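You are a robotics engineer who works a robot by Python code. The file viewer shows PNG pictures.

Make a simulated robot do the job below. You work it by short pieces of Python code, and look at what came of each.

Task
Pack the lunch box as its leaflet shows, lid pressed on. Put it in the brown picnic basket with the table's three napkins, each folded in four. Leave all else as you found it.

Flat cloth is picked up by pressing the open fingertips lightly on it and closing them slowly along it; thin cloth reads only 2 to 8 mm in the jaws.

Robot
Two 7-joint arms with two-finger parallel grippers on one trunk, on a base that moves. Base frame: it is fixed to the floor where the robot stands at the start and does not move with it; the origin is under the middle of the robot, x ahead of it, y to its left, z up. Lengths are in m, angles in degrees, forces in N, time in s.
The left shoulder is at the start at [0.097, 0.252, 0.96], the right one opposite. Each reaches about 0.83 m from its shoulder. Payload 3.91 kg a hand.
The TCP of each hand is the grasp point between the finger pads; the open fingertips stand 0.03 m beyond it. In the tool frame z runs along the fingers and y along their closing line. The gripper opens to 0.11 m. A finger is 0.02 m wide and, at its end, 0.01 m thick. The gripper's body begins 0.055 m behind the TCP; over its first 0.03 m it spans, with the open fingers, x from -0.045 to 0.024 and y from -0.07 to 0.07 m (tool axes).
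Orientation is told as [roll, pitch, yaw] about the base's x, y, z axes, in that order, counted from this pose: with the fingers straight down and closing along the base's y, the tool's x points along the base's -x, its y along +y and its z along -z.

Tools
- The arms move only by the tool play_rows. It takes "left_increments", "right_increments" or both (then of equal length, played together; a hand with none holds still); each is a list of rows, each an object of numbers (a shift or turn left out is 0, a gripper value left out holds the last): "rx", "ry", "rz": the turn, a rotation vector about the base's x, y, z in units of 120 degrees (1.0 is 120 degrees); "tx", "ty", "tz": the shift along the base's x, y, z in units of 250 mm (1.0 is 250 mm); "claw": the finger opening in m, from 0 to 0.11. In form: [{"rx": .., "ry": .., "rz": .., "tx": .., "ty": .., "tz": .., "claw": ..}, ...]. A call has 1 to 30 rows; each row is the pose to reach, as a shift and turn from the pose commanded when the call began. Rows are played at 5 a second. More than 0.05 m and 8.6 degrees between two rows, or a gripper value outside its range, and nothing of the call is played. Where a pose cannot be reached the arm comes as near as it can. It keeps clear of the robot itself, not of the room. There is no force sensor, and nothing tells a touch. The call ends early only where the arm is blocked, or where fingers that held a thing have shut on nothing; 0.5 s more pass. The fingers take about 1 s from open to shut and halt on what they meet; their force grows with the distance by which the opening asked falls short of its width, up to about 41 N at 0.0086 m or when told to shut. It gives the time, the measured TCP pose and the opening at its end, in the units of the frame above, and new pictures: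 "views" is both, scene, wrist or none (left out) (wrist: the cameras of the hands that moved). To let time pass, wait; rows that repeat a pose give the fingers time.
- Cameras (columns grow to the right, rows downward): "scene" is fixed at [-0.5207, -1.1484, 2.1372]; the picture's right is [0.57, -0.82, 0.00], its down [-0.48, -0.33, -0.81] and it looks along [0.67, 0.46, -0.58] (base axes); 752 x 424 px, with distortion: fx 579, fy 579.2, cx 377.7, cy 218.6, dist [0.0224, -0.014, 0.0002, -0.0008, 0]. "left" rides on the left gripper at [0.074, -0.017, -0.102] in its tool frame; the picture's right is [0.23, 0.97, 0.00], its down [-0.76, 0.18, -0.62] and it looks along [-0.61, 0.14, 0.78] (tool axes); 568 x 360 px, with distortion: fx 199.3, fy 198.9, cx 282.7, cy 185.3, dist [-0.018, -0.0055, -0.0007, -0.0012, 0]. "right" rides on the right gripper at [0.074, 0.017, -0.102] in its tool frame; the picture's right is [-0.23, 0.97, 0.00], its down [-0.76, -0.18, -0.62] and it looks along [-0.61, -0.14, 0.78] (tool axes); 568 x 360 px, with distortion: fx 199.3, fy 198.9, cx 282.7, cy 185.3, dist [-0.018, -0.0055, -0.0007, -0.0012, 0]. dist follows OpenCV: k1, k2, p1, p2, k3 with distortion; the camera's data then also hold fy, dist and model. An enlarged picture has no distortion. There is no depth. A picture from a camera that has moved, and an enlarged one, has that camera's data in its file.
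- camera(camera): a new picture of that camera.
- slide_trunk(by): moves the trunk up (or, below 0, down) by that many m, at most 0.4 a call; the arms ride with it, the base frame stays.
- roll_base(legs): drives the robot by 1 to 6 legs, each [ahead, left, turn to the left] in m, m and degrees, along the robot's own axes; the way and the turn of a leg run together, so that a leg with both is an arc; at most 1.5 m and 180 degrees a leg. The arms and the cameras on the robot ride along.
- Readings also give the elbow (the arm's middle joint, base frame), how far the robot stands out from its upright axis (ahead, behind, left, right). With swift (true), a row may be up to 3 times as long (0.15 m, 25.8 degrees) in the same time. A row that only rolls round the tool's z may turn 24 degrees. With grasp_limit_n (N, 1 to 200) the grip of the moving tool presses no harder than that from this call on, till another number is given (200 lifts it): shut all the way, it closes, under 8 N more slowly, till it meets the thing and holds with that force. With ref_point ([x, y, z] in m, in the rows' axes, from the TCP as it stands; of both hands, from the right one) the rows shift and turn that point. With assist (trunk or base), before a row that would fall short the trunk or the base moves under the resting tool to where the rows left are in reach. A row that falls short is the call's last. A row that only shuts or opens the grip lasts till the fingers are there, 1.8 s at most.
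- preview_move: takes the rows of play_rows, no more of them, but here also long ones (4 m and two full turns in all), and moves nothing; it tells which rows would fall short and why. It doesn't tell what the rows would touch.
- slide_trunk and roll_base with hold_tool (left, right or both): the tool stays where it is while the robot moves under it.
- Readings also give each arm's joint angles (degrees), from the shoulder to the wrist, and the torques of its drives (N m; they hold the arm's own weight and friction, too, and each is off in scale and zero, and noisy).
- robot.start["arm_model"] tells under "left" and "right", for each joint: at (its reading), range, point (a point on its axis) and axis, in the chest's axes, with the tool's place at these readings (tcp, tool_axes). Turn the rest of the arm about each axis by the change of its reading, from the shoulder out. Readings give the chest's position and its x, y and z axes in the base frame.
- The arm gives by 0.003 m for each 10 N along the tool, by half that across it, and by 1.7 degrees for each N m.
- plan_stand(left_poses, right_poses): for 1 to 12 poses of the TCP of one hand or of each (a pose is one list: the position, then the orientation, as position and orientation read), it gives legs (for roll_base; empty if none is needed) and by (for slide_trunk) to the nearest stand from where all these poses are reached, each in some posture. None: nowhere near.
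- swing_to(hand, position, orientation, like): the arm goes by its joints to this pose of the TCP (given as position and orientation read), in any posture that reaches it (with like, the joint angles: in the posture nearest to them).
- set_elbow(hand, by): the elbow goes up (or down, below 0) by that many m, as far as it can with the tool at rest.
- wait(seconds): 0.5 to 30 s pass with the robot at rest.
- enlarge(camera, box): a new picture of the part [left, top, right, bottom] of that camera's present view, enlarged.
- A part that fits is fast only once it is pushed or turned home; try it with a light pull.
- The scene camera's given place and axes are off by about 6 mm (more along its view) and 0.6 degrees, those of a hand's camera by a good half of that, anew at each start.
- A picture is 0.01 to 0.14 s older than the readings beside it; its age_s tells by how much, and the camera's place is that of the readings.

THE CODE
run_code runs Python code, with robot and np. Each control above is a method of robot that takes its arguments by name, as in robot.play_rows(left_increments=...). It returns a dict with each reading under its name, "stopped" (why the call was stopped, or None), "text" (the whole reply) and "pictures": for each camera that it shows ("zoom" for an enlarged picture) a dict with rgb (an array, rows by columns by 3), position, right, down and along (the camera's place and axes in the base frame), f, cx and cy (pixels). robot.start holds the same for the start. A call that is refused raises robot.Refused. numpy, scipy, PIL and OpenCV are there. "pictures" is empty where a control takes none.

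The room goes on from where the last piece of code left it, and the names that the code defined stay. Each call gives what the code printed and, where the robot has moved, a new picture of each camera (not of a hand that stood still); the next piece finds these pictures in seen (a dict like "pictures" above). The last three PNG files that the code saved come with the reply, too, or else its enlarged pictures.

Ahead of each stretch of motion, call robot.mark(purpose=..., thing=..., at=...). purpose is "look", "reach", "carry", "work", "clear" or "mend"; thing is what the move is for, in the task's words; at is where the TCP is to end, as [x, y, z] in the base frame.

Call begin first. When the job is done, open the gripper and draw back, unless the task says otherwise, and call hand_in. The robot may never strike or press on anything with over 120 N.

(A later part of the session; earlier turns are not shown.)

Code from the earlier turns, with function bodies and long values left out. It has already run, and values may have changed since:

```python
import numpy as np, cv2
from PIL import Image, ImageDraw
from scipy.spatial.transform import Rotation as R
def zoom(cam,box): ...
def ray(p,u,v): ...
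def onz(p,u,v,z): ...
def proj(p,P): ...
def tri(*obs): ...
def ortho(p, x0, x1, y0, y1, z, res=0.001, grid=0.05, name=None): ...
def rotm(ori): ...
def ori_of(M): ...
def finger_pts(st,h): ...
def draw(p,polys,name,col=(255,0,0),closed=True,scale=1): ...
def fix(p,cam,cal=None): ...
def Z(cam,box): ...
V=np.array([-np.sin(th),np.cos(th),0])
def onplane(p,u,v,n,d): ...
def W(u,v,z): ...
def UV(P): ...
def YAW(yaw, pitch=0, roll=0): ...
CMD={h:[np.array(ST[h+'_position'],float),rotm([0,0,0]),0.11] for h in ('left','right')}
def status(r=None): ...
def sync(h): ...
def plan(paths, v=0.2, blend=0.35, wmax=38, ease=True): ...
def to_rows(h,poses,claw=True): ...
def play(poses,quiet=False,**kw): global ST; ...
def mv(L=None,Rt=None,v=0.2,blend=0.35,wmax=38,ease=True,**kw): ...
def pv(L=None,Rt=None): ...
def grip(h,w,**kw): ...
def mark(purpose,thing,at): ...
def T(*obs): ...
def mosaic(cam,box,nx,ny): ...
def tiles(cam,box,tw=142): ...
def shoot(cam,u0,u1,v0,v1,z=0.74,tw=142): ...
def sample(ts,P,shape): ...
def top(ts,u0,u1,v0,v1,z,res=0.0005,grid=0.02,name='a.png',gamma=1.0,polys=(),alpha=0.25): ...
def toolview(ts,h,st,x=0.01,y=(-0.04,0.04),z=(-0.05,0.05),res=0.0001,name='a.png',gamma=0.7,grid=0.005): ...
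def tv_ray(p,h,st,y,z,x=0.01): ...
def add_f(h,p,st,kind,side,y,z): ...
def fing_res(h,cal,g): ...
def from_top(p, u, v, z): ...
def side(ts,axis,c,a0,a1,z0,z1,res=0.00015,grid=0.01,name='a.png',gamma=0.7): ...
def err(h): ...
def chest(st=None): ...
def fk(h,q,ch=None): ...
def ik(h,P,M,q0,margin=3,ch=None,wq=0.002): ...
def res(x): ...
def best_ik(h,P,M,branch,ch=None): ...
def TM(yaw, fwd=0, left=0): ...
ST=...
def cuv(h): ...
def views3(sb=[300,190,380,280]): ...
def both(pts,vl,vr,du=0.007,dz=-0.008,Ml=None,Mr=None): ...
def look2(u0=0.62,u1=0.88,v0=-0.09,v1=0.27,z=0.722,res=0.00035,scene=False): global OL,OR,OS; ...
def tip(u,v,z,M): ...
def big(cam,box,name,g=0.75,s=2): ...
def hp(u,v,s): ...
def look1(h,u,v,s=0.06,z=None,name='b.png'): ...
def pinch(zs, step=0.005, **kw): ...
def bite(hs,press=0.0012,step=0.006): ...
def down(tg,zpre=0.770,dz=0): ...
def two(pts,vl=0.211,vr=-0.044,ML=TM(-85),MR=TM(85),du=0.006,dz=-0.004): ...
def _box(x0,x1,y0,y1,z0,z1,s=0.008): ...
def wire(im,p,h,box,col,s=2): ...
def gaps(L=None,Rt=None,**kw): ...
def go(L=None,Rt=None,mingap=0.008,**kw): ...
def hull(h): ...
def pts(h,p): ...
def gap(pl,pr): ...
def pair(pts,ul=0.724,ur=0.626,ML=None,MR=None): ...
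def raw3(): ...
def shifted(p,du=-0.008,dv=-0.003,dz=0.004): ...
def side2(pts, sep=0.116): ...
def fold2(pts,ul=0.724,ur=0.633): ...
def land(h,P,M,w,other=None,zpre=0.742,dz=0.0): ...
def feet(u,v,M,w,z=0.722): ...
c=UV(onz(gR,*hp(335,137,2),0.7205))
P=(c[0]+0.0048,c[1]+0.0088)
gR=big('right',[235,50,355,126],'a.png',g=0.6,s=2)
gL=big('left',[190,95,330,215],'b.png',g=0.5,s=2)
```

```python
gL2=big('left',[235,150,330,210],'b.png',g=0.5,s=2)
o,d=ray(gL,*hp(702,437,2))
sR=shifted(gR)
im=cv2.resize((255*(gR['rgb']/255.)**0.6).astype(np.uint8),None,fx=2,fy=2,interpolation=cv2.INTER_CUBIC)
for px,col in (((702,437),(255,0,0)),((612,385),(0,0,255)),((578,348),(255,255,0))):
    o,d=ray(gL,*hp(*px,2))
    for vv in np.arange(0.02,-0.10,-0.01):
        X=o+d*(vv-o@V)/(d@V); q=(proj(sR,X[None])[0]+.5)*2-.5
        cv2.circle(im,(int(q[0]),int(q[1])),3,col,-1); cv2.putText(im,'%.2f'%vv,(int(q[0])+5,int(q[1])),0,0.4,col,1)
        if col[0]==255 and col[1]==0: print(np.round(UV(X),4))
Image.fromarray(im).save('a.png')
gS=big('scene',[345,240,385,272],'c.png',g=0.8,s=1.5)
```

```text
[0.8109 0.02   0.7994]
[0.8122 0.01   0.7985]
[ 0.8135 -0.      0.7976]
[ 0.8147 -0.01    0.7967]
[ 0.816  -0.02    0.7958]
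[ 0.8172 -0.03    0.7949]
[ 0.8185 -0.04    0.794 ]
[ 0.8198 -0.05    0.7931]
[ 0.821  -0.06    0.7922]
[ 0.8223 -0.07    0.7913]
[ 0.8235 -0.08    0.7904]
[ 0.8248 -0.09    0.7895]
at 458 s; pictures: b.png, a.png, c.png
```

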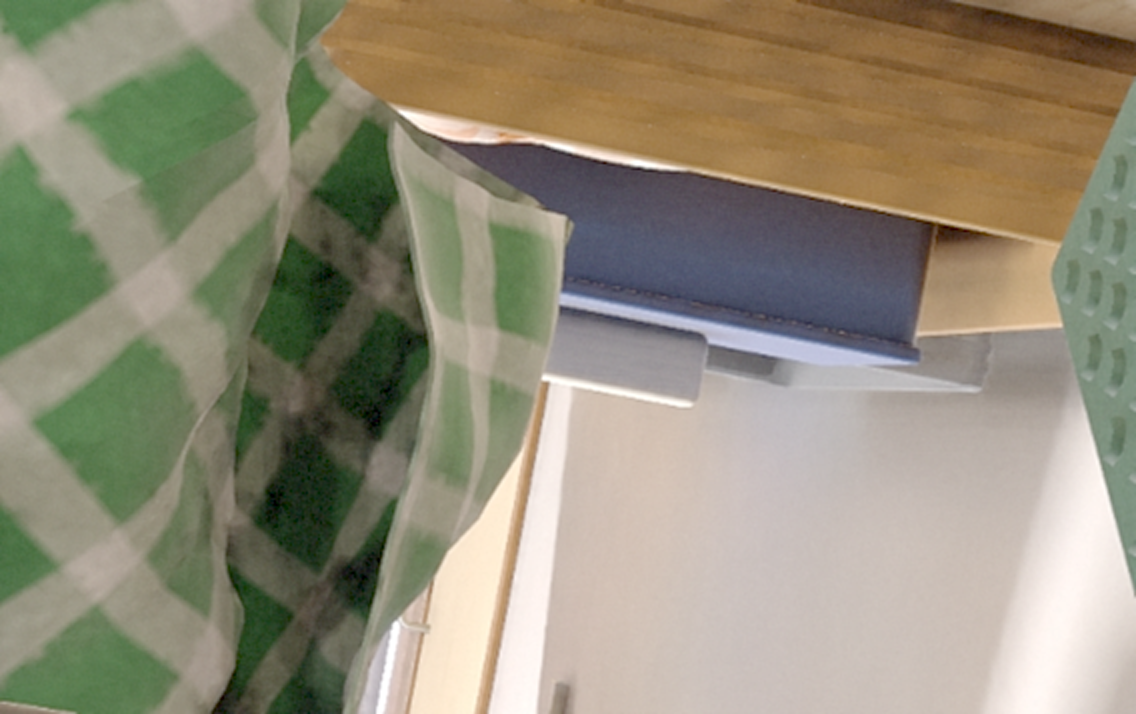

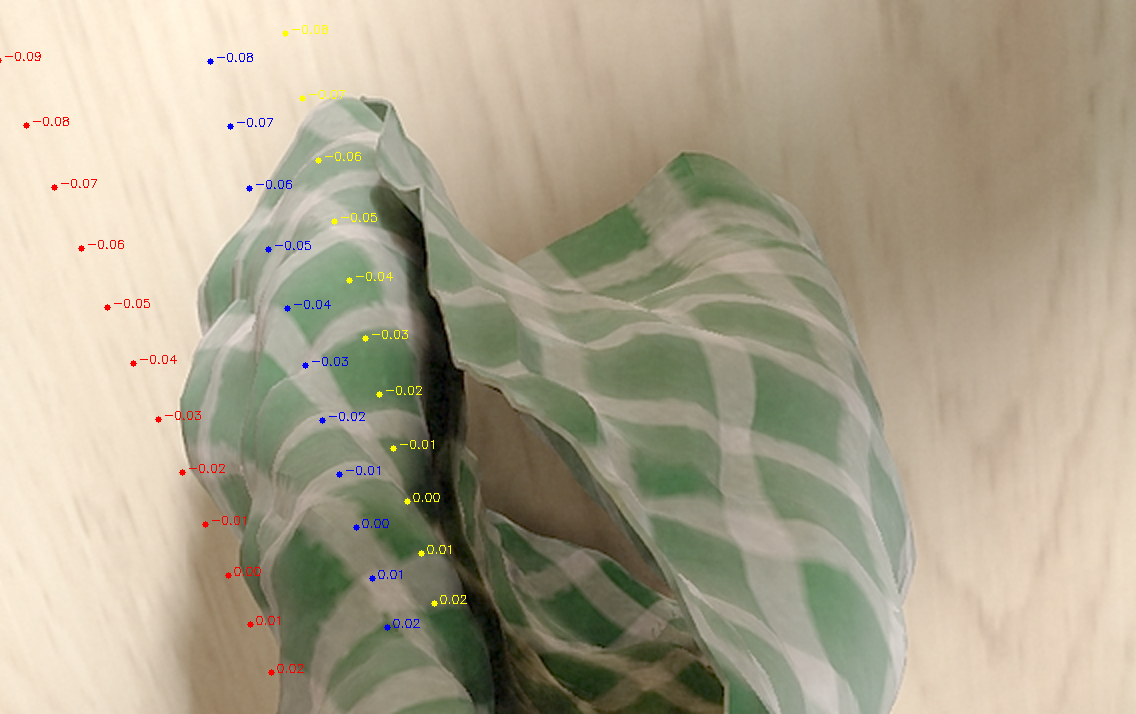

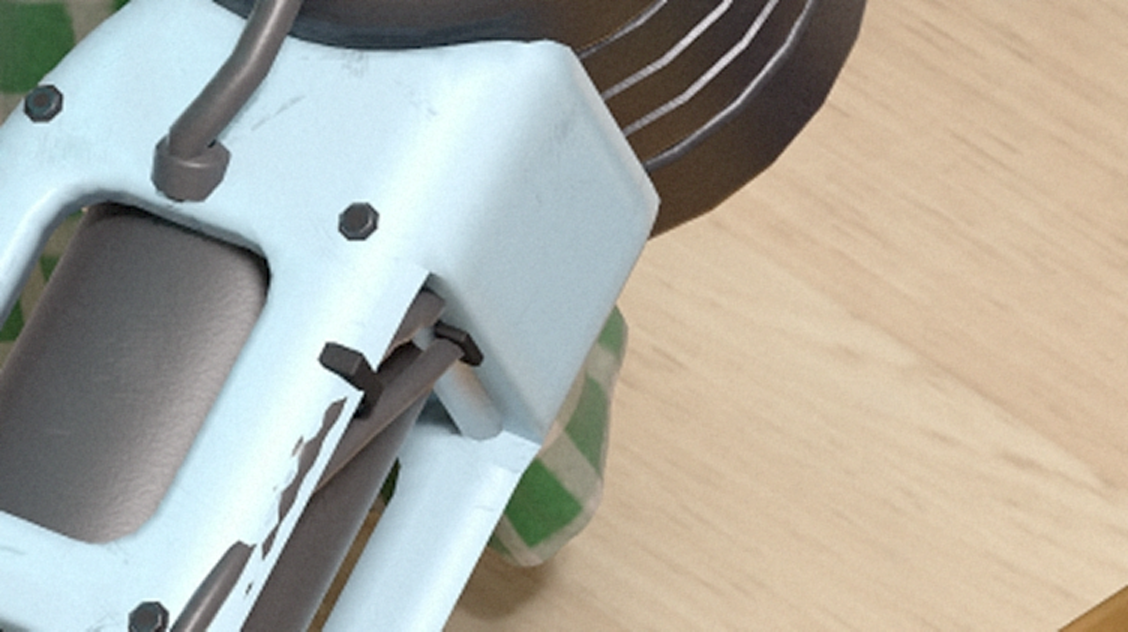

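```python
mark('reach','green napkin',W(0.797,0.03,0.81))
go(L=[tip(0.806,0.075,0.815,TM(-90,0,-48))+(0.04,)],v=0.09)
gL3=big('left',[215,90,365,185],'b.png',g=0.5,s=2)
print(UV(gL3['position']))
```

```text
every row is in reach
left uvz [0.8066 0.0974 0.8353] ori [-0.2, -48.2, -100.1] w 0.0397 err mm [0.6 0.1 0.2] q [114.5, 46.3, -70.3, 88.2, 118.4, -69.1, -54.2] elb [0.5552 0.4107 0.916 ]
right uvz [ 0.7646 -0.03    1.0596] ori [-0.3, 0.3, 78.1] w 0.0017 err mm [-0.4  0.  -0.4] q [156.3, -5.7, -81.8, 47.0, 108.2, -112.5, -30.2] elb [ 0.5918 -0.2519  1.1239]
t 460.3 stopped None base [0.1977, -0.0932, -10.3] chest [0.2756, -0.1095, 0.9753]
[0.7909 0.2217 0.8496]
at 460 s; pictures: scene, left, b.png
```

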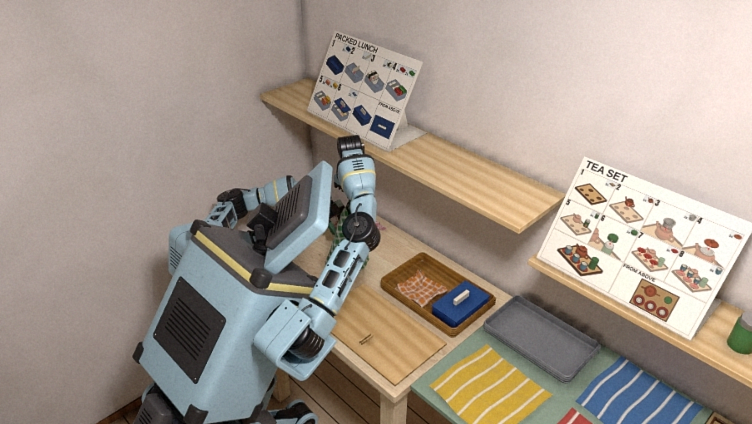

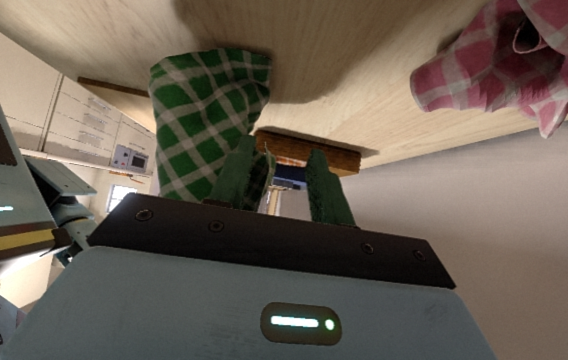

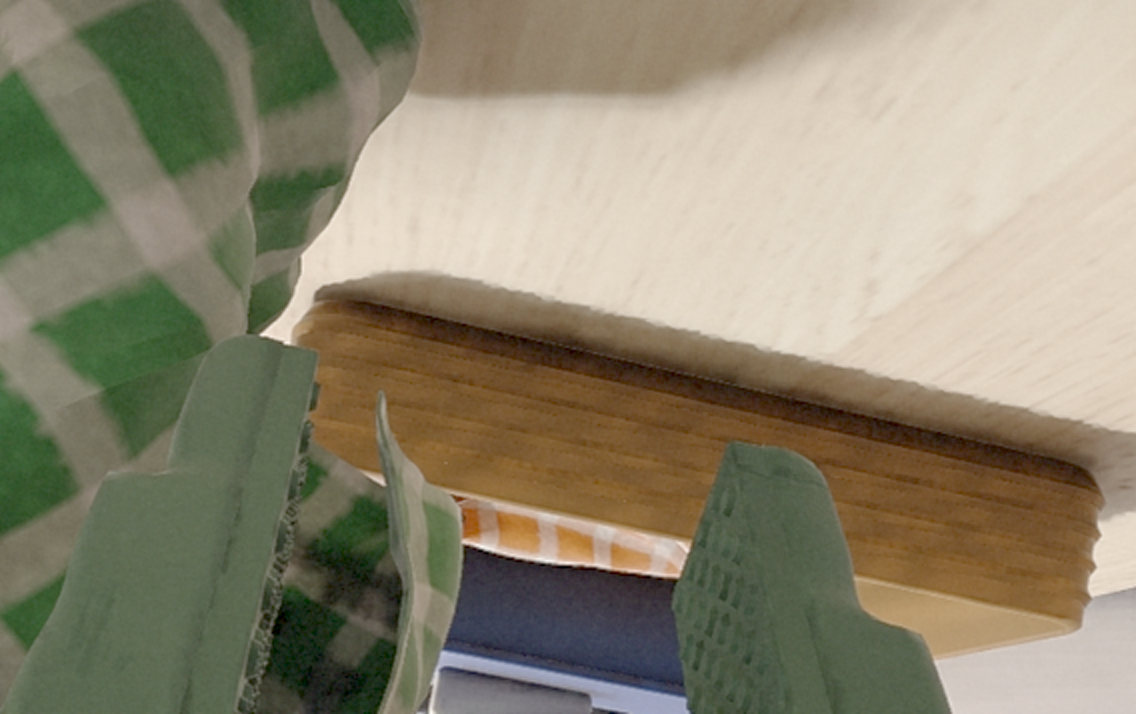

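```python
print(T((gL2,*hp(395,122,2)),(gL3,*hp(381,392,2))))
gR=big('right',[215,55,365,150],'a.png',g=0.6,s=2)
sR=shifted(gR)
im=cv2.resize((255*(gR['rgb']/255.)**0.6).astype(np.uint8),None,fx=2,fy=2,interpolation=cv2.INTER_CUBIC)
o,d=ray(gL3,*hp(381,392,2))
for vv in np.arange(0.03,-0.06,-0.01):
    X=o+d*(vv-o@V)/(d@V); q=(proj(sR,X[None])[0]+.5)*2-.5
    cv2.circle(im,(int(q[0]),int(q[1])),3,(255,0,0),-1); cv2.putText(im,'%.2f'%vv,(int(q[0])+5,int(q[1])),0,0.4,(255,0,0),1); print(np.round(UV(X),4))
Image.fromarray(im).save('a.png')
gL4=big('left',[215,125,345,215],'b.png',g=0.5,s=2)
```

```text
(array([ 0.7915, -0.0036,  0.7889]), array([2.6, 2.6]))
[0.7936 0.03   0.7974]
[0.7937 0.02   0.7947]
[0.7939 0.01   0.792 ]
[ 0.794  -0.      0.7893]
[ 0.7942 -0.01    0.7865]
[ 0.7943 -0.02    0.7838]
[ 0.7944 -0.03    0.7811]
[ 0.7946 -0.04    0.7784]
[ 0.7947 -0.05    0.7757]
at 460 s; pictures: a.png, b.png
```

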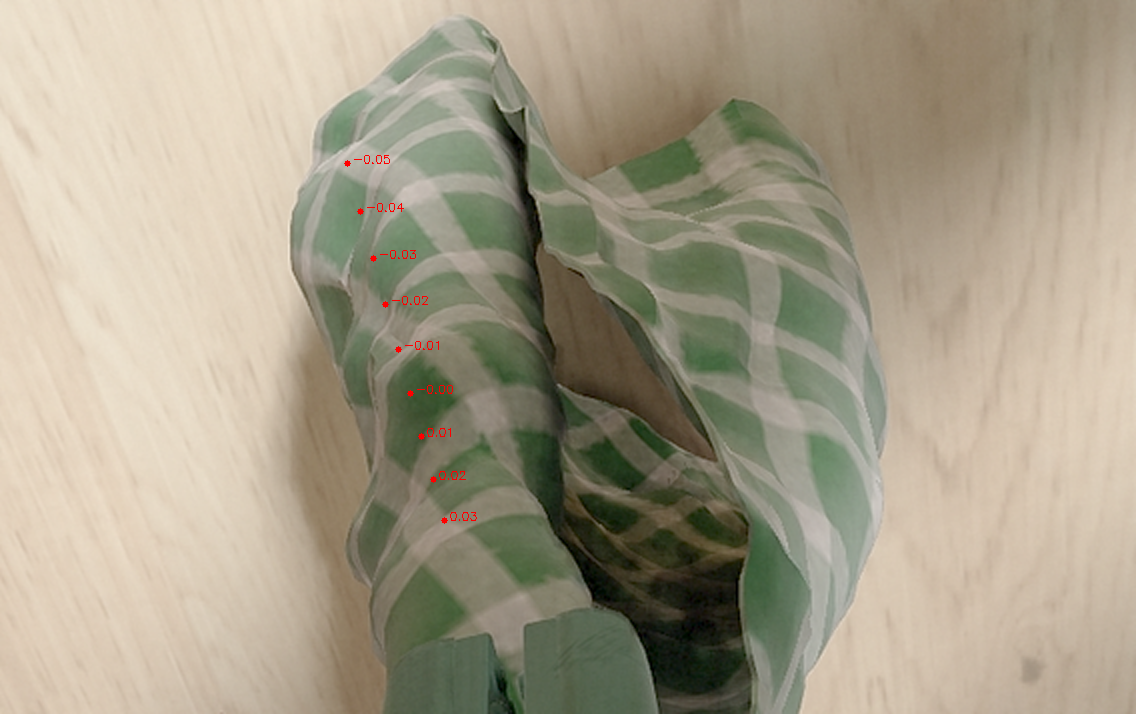

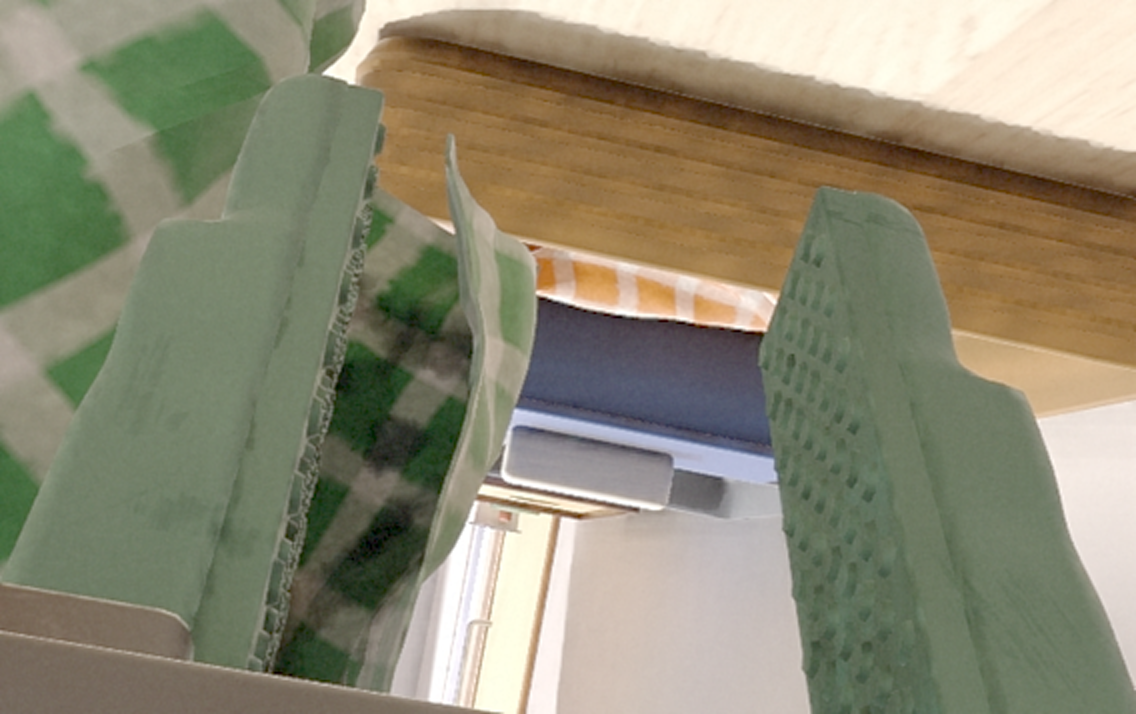

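```python
def RZ(a): return R.from_euler('z',a,degrees=True).as_matrix()
Ma=RZ(-10)@TM(-90,0,-54)
go(L=[tip(0.804,0.025,0.803,RZ(-6)@TM(-90,0,-52))+(0.034,),tip(0.7985,-0.016,0.795,Ma)+(0.034,)],v=0.06)
gL5=big('left',[215,95,365,200],'b.png',g=0.5,s=2)
print(UV(gL5['position']))
gR=big('right',[215,55,365,150],'a.png',g=0.6,s=2)
gS=big('scene',[345,230,395,272],'c.png',g=0.8,s=1.5)
```

```text
every row is in reach
left uvz [0.8027 0.0075 0.8132] ori [0.1, -53.9, -110.1] w 0.0339 err mm [-0.  -0.4  0.6] q [110.9, 33.8, -69.8, 81.5, 120.3, -68.4, -61.5] elb [0.592  0.352  0.8891]
right uvz [ 0.7645 -0.0301  1.0596] ori [-0.3, 0.3, 78.1] w 0.0017 err mm [-0.5 -0.1 -0.4] q [156.1, -5.6, -81.9, 47.1, 108.1, -112.4, -30.2] elb [ 0.5918 -0.2519  1.1239]
t 462.5 stopped None base [0.1977, -0.0932, -10.3] chest [0.2753, -0.1096, 0.9762]
[0.8093 0.1339 0.8147]
at 463 s; pictures: scene, left, b.png, a.png, c.png
```

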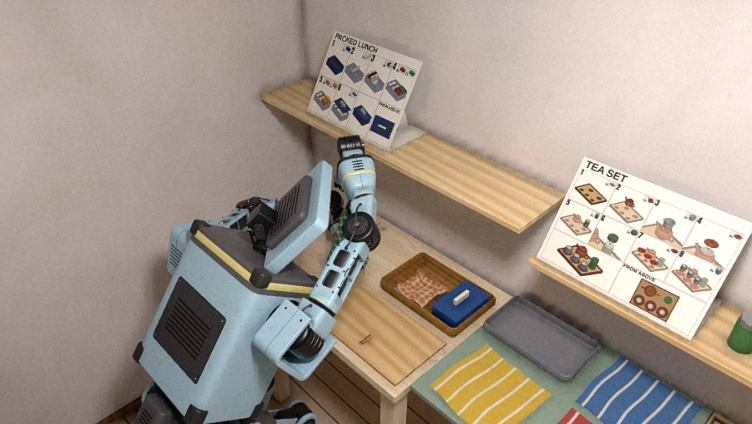

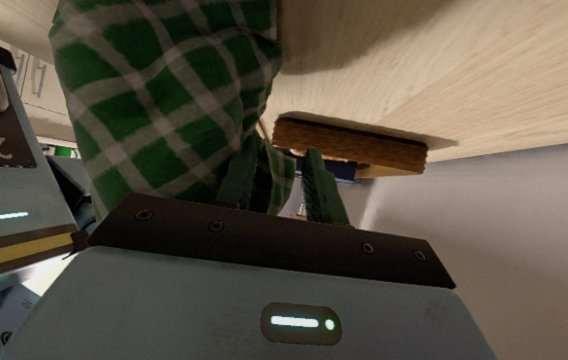

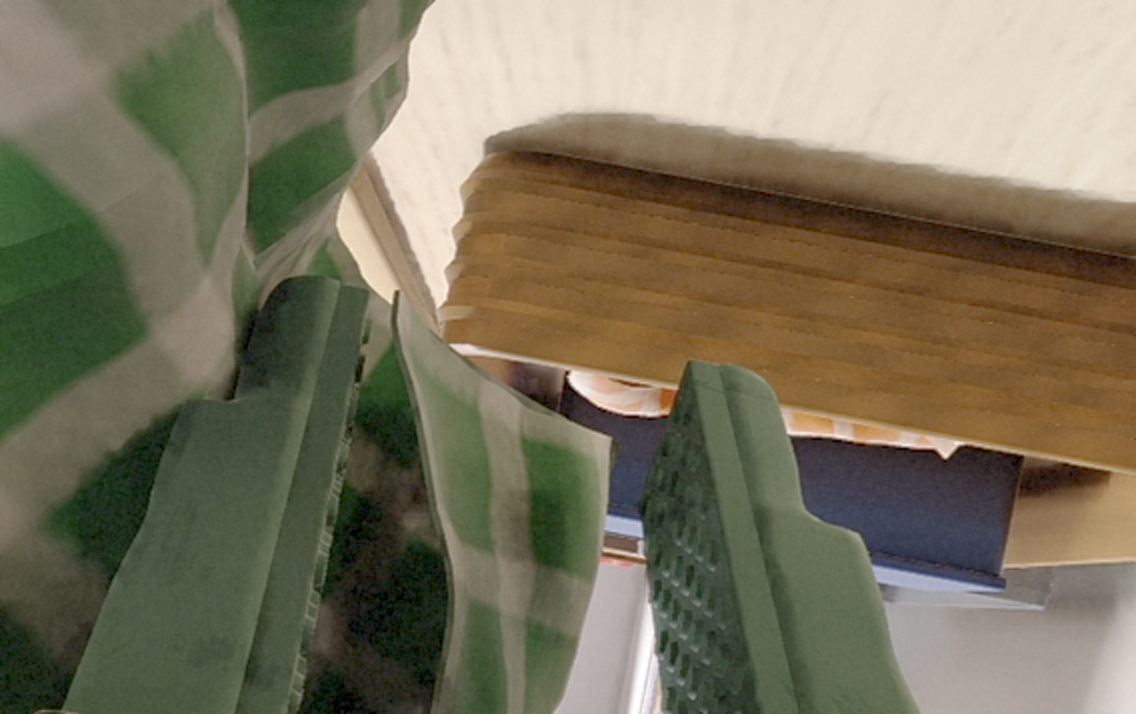

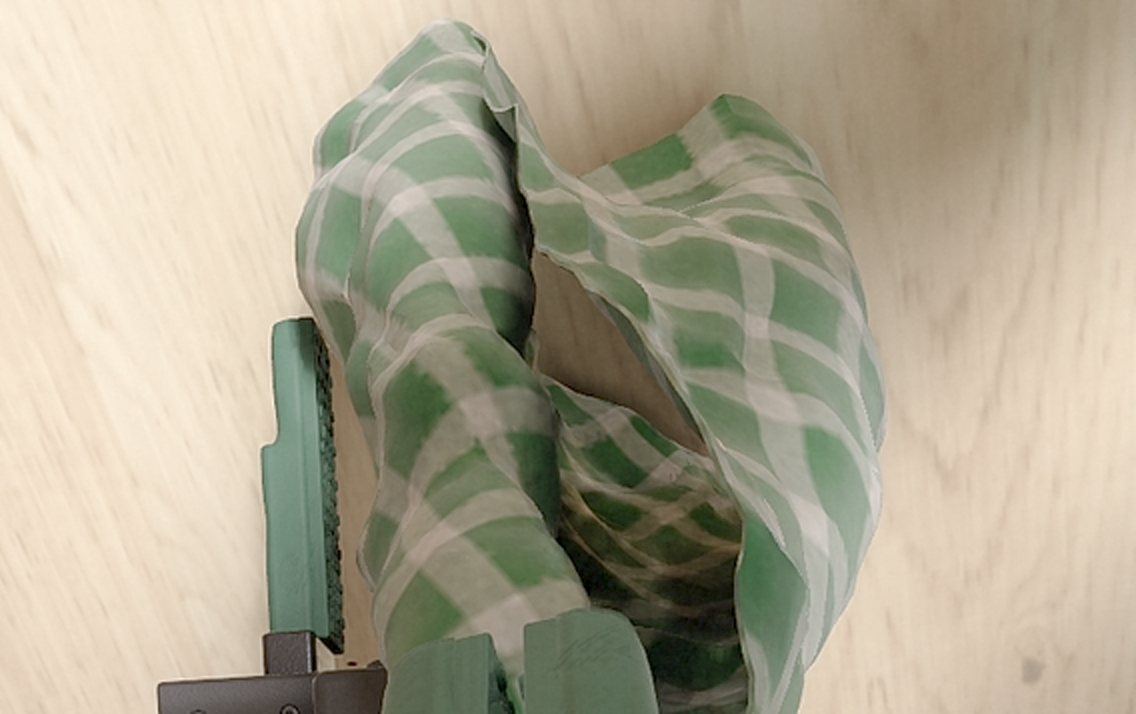

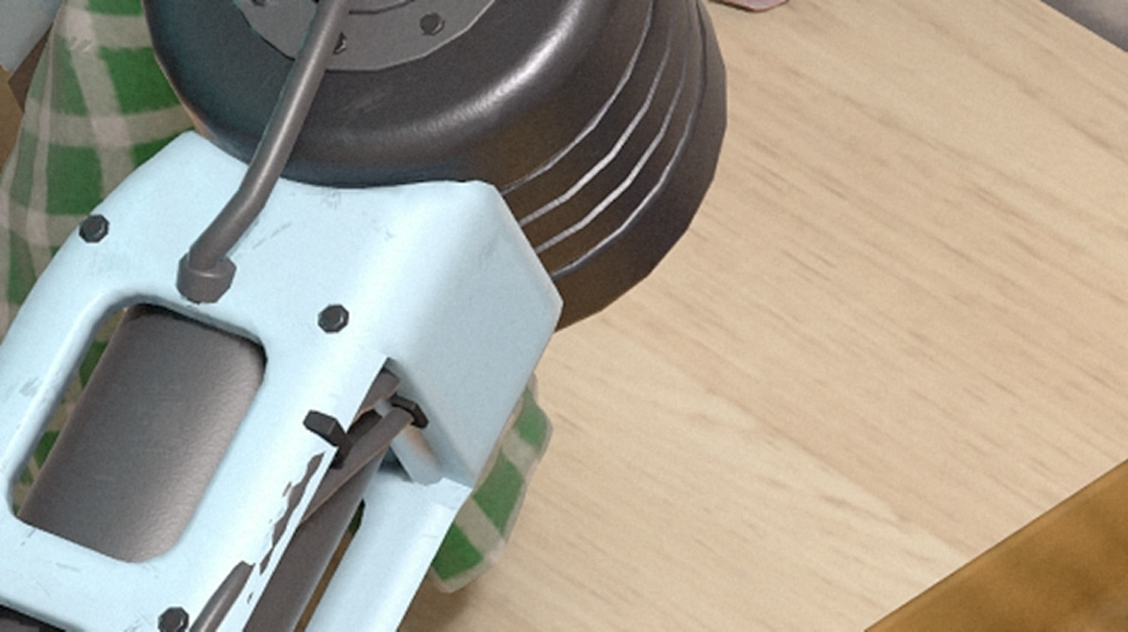

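```python
X,e=T((gL3,*hp(381,392,2)),(gL5,*hp(397,290,2))); print(X,e)
Ml=rotm(ST['left_orientation']); print('in tool',Ml.T@(W(*X)-np.array(ST['left_position'])))
print(T((gL2,*hp(395,122,2)),(gL5,*hp(397,290,2))))
X2,e=T((gL4,*hp(478,355,2)),(gL5,*hp(447,565,2))); print(X2,e, Ml.T@(W(*X2)-np.array(ST['left_position'])))
X2,e=T((gL4,*hp(535,252,2)),(gL5,*hp(612,438,2))); print(X2,e, Ml.T@(W(*X2)-np.array(ST['left_position'])))
```

```text
[0.793  0.0316 0.7964] [1.5 1.5]
in tool [ 0.0265 -0.0137 -0.0079]
(array([0.7884, 0.0081, 0.7907]), array([0.1, 0.1]))
[0.8004 0.008  0.8177] [3.8 3.8] [-0.0036 -0.0023 -0.0027]
[ 0.8116 -0.0367  0.7956] [0.3 0.3] [-0.0105  0.0164  0.0443]
at 463 s; pictures: none, as the robot has not moved
```

```python
P=CMD['left'][0]+Ma[:,0]*0.009-Ma[:,2]*0.001-Ma[:,1]*0.002
play({'left':[(CMD['left'][0]*0.5+P*0.5,Ma,0.034),(P,Ma,0.030),(P,Ma,0.0)]})
gL5=big('left',[215,95,365,200],'b.png',g=0.5,s=2)
```

```text
left uvz [0.8023 0.0136 0.806 ] ori [0.1, -53.9, -110.2] w 0.0017 err mm [ 0.5 -0.6  0.1] q [110.0, 34.6, -69.6, 81.6, 120.3, -68.5, -62.5] elb [0.5882 0.3556 0.8859]
right uvz [ 0.7645 -0.0301  1.0597] ori [-0.3, 0.3, 78.1] w 0.0017 err mm [-0.5 -0.1 -0.3] q [156.2, -5.6, -81.9, 47.1, 108.1, -112.4, -30.2] elb [ 0.5918 -0.2519  1.1239]
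t 463.8 stopped None base [0.1977, -0.0932, -10.3] chest [0.2753, -0.1095, 0.9762]
at 464 s; pictures: scene, left, b.png
```

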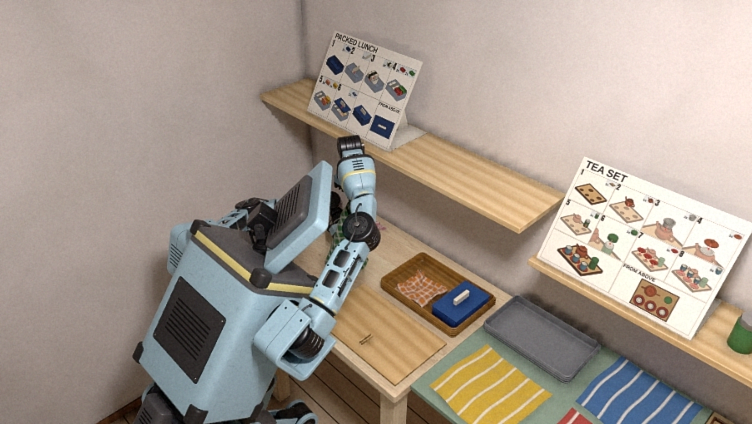

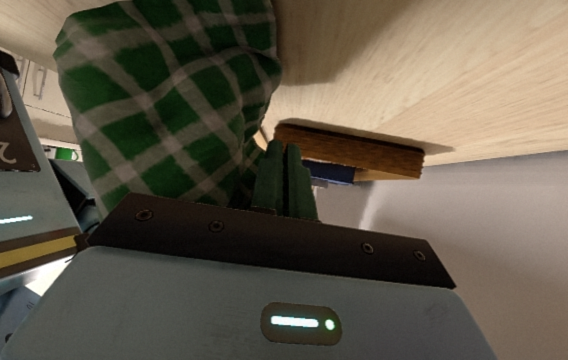

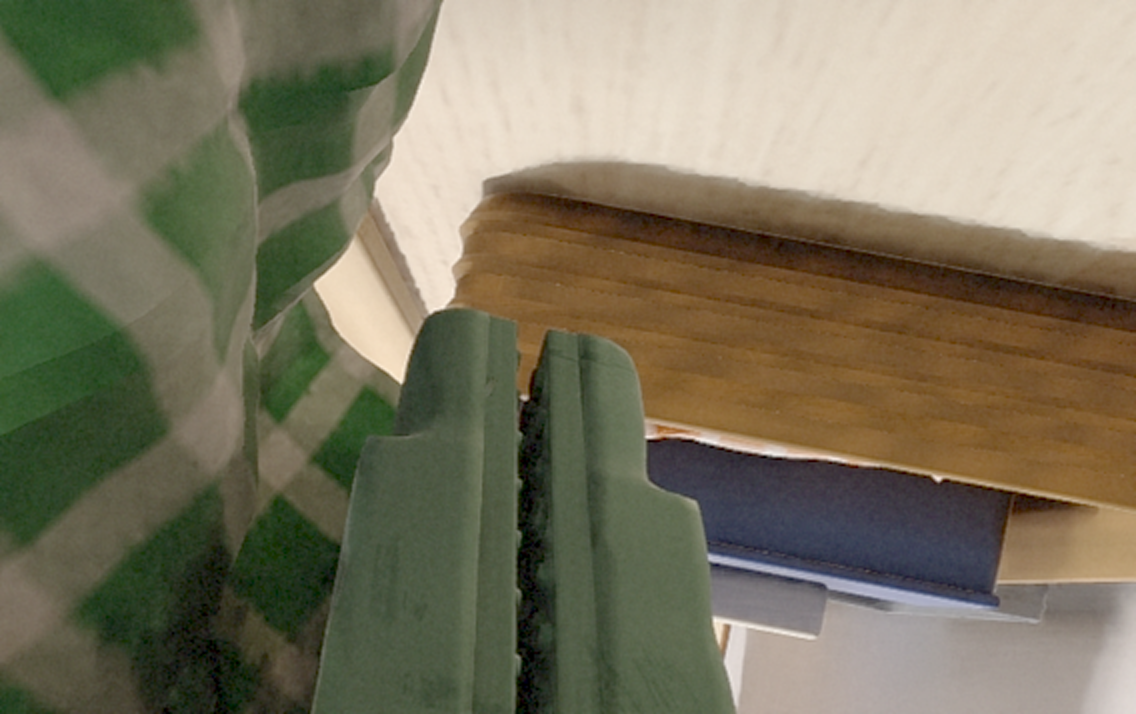

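```python
mark('work','green napkin',W(0.772,0.205,1.05))
go(L=[tip(0.803,0.07,0.822,RZ(-7)@TM(-90,0,-46)),tip(0.792,0.15,0.888,RZ(-3)@TM(-90,0,-30)),tip(0.776,0.192,0.96,TM(-89,0,-13)),tip(0.772,0.205,1.02,TM(-88))],
   Rt=[(W(0.768,-0.03,1.058),TM(88)),(W(0.772,-0.03,1.054),TM(88)),(W(0.776,-0.03,1.05),TM(88)),(W(0.778,-0.03,1.046),TM(88))],v=0.14)
gR=big('right',[200,60,400,215],'a.png',g=0.7,s=2)
gL=big('left',[180,60,400,225],'b.png',g=0.6,s=2)
gS=big('scene',[300,185,400,275],'c.png',g=0.9,s=1.6)
```

```text
every row is in reach
left uvz [0.7718 0.2048 1.0505] ori [0.2, 0.1, -97.9] w 0.0017 err mm [-0.2 -0.2  0.5] q [157.1, 38.3, -87.5, 76.5, 108.8, -114.9, -44.5] elb [0.5527 0.3726 1.102 ]
right uvz [ 0.7775 -0.0301  1.0458] ori [-0.3, 0.3, 78.1] w 0.0017 err mm [-0.5 -0.1 -0.2] q [155.3, -6.3, -84.1, 45.1, 108.1, -110.8, -32.5] elb [ 0.5942 -0.2478  1.118 ]
t 467.7 stopped None base [0.1977, -0.0932, -10.3] chest [0.2754, -0.1095, 0.976]
at 469 s; pictures: scene, right, left, a.png, b.png, c.png
```

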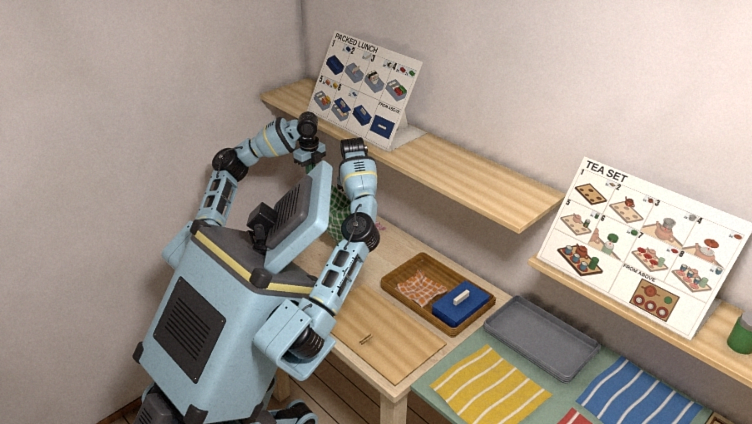

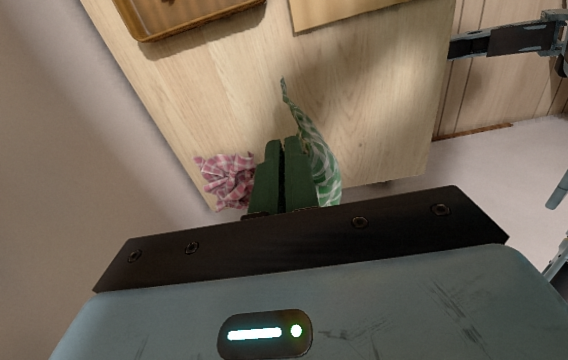

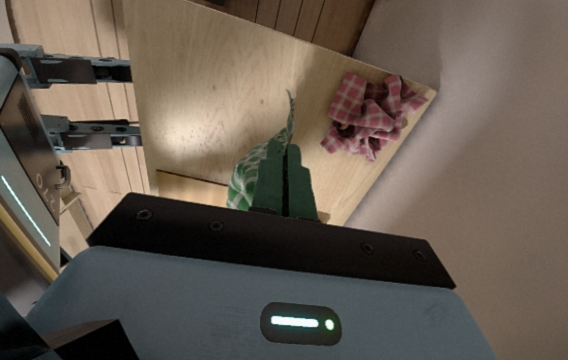

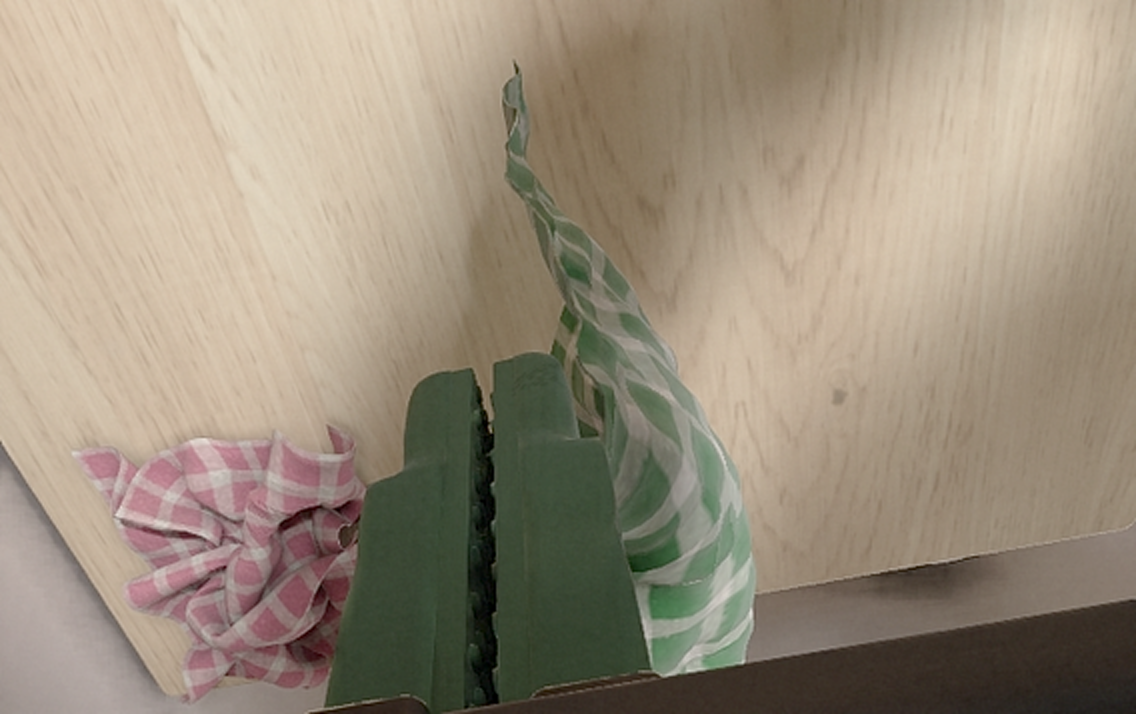

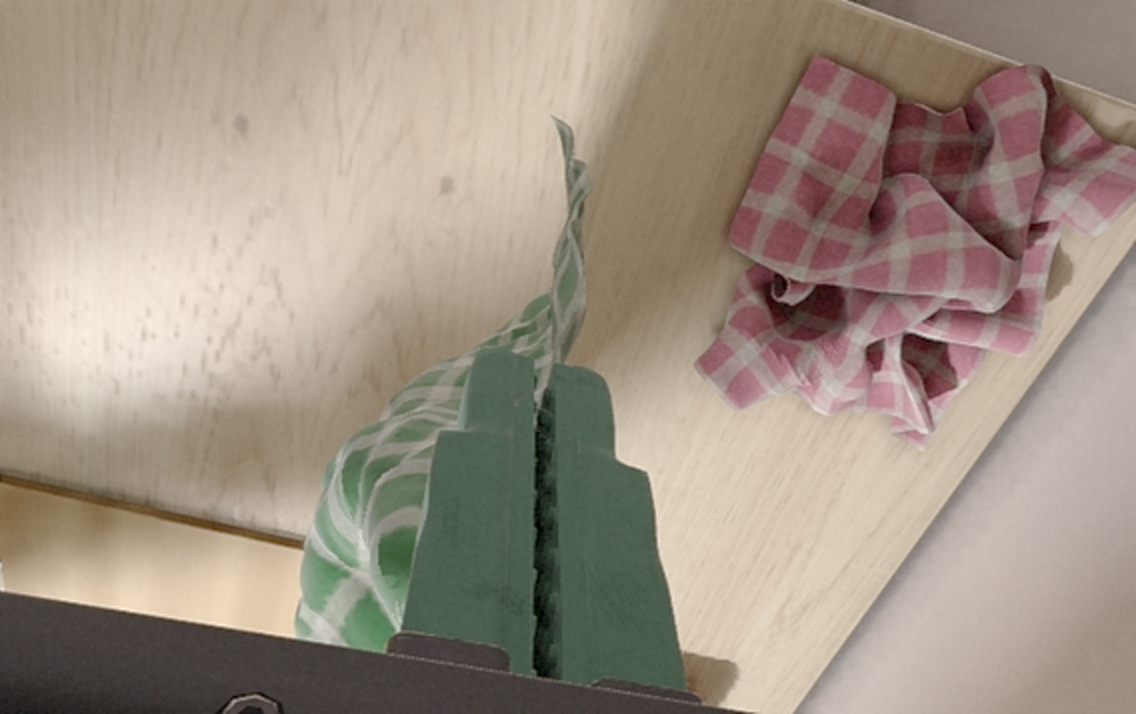

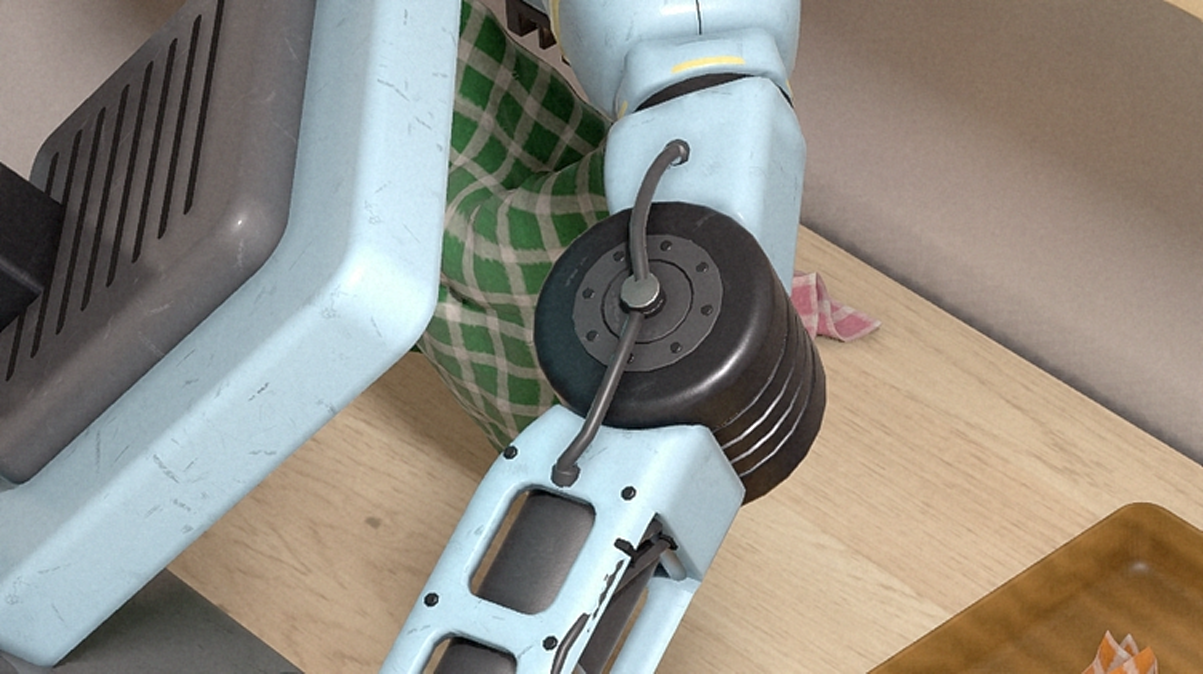

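```python
gS=big('scene',[305,160,375,215],'c.png',g=0.7,s=1.6)
im=np.array(Image.open('c.png'))
for vv in np.arange(-0.03,0.21,0.02):
    for zz,col in ((1.02,(255,0,0)),(1.0,(0,0,255))):
        q=(proj(gS,W(0.772,vv,zz)[None])[0]+.5)*1.6-.5
        cv2.circle(im,(int(q[0]),int(q[1])),2,col,-1)
        if zz>1.01: cv2.putText(im,'%.2f'%vv,(int(q[0])+5,int(q[1])),0,0.4,col,1)
Image.fromarray(im).save('c.png')
```

```text
at 471 s; pictures: c.png
```

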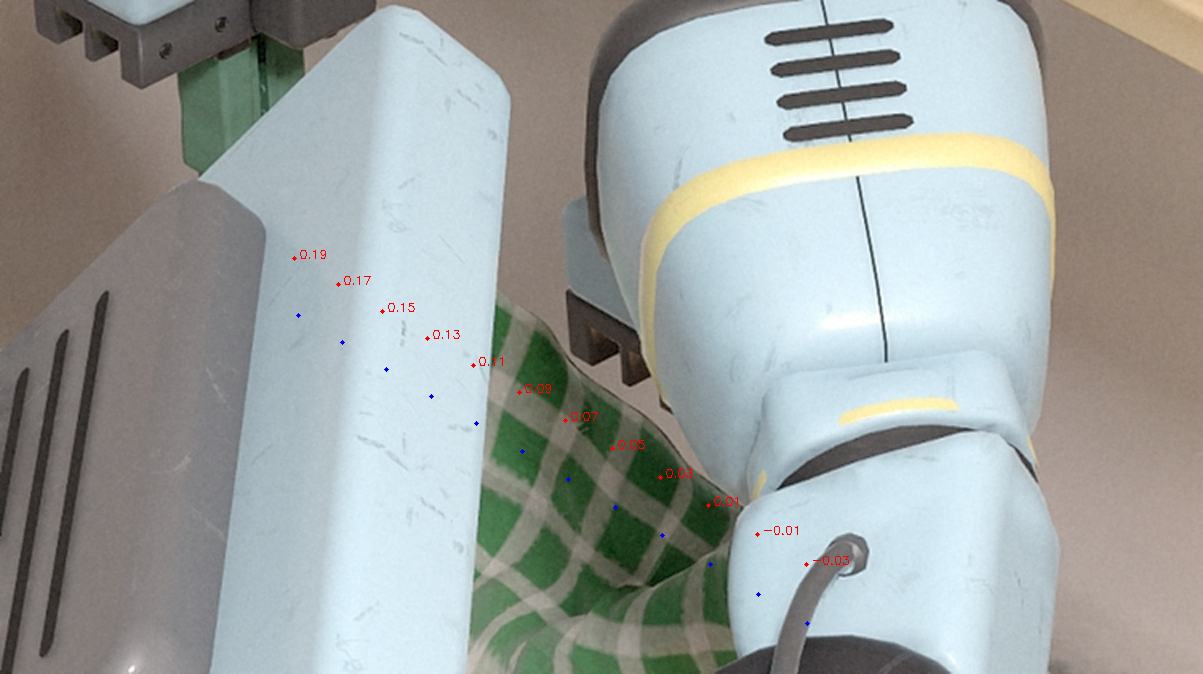

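```python
mark('work','green napkin',W(0.65,0.193,0.808))
KW=dict(vl=0.193,vr=-0.055,ML=TM(-88),MR=TM(88))
pth=two([(0.772,1.036),(0.755,1.02),(0.73,1.0),(0.70,0.976),(0.665,0.945)],**KW)
go(**pth,v=0.08)
look2(0.60,0.86,-0.10,0.26,z=0.722,res=0.00038,scene=True)
```

```text
every row is in reach
left uvz [0.6657 0.1924 0.9453] ori [0.0, -0.1, -97.8] w 0.0017 err mm [ 0.7 -0.6  0.3] q [151.0, 54.7, -87.2, 114.7, 111.8, -103.7, -24.4] elb [0.5085 0.4451 1.051 ]
right uvz [ 0.6708 -0.0547  0.9408] ori [0.0, 0.3, 78.0] w 0.0017 err mm [-0.2  0.3 -0.2] q [147.6, 11.7, -84.4, 94.6, 110.3, -97.9, -3.2] elb [ 0.6146 -0.3526  1.08  ]
t 474.2 stopped None base [0.1977, -0.0932, -10.3] chest [0.2754, -0.1096, 0.9761]
cams [0.6465 0.2646 1.0482] [ 0.6546 -0.1244  1.0408]
at 475 s; pictures: scene, right, left, a.png, b.png, c.png
```

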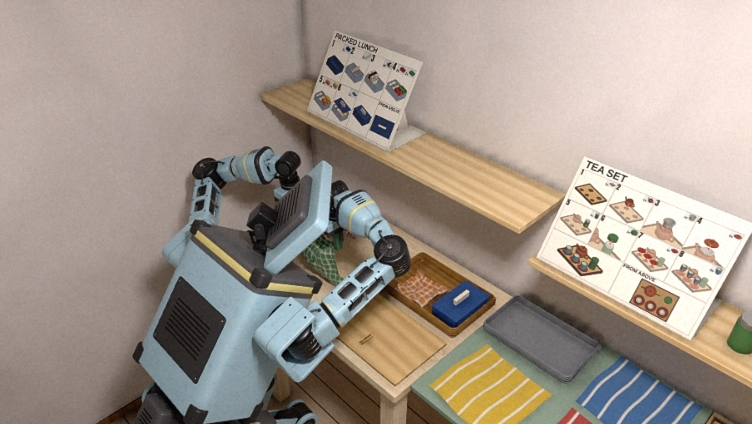

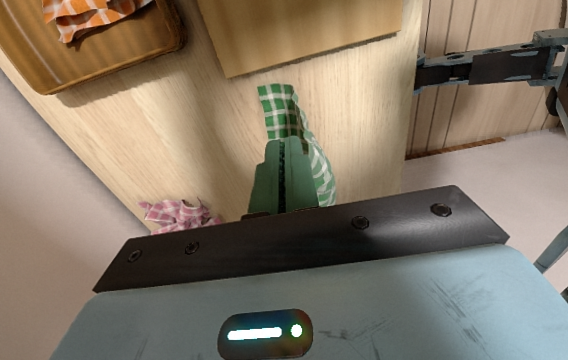

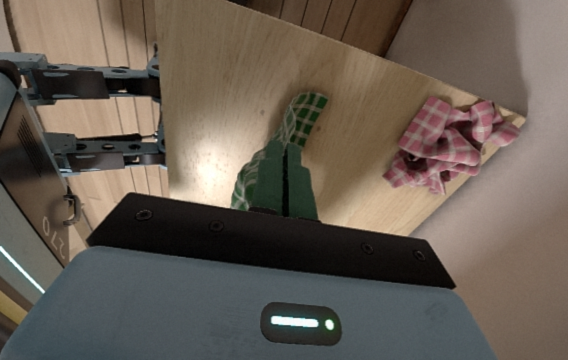

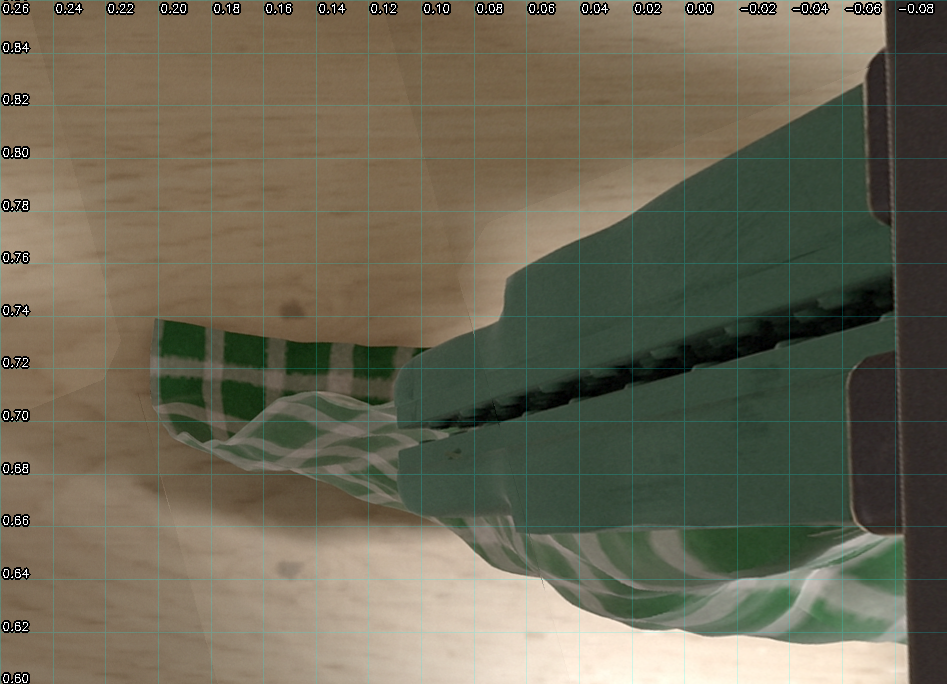

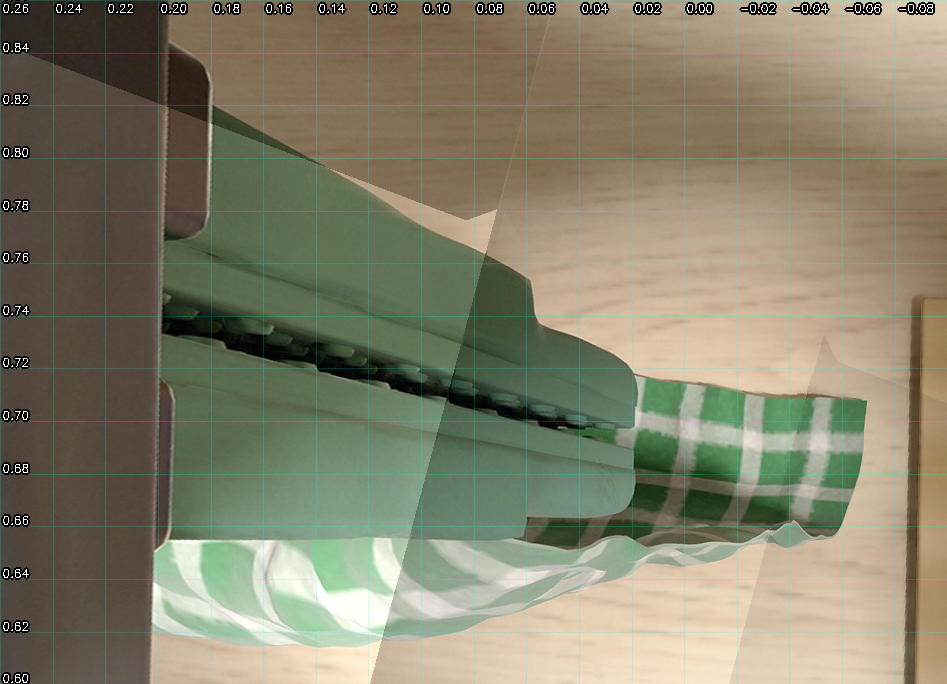

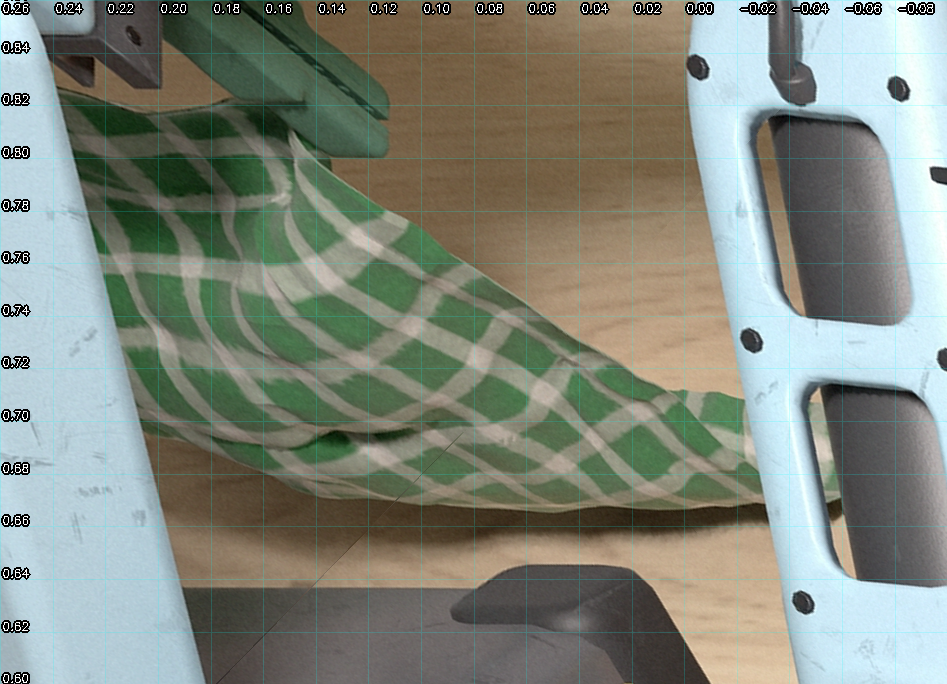

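```python
def along(pts,cl,cr,dd,ML,MR):
    return dict(L=[(W(cl[0]+s*dd[0],cl[1]+s*dd[1],z),ML) for s,z in pts],Rt=[(W(cr[0]+s*dd[0],cr[1]+s*dd[1],z-0.004),MR) for s,z in pts])
pth=along([(0.10,0.905),(0.138,0.868),(0.14,0.842),(0.12,0.822),(0.09,0.807)],(0.734,0.191),(0.711,-0.058),(-0.995,0.10),TM(-93),TM(83))
go(**pth,v=0.08)
look2(0.54,0.80,-0.10,0.26,z=0.722,res=0.00038,scene=True)
```

```text
every row is in reach
left uvz [0.6444 0.1998 0.8069] ori [-0.1, 0.1, -103.2] w 0.0017 err mm [-0.1 -0.2 -0.1] q [137.1, 61.3, -94.6, 127.3, 95.8, -90.3, -27.1] elb [0.4932 0.4676 0.9928]
right uvz [ 0.6213 -0.0485  0.8033] ori [-0.2, 0.3, 73.1] w 0.0017 err mm [-0.2  0.5  0.3] q [138.2, 12.0, -95.2, 110.7, 98.5, -84.0, 14.3] elb [ 0.6302 -0.3551  1.023 ]
t 478.2 stopped None base [0.1977, -0.0932, -10.3] chest [0.2751, -0.1097, 0.9767]
cams [0.6329 0.2732 0.9102] [ 0.5993 -0.1166  0.903 ]
at 478 s; pictures: scene, right, left, a.png, b.png, c.png
```

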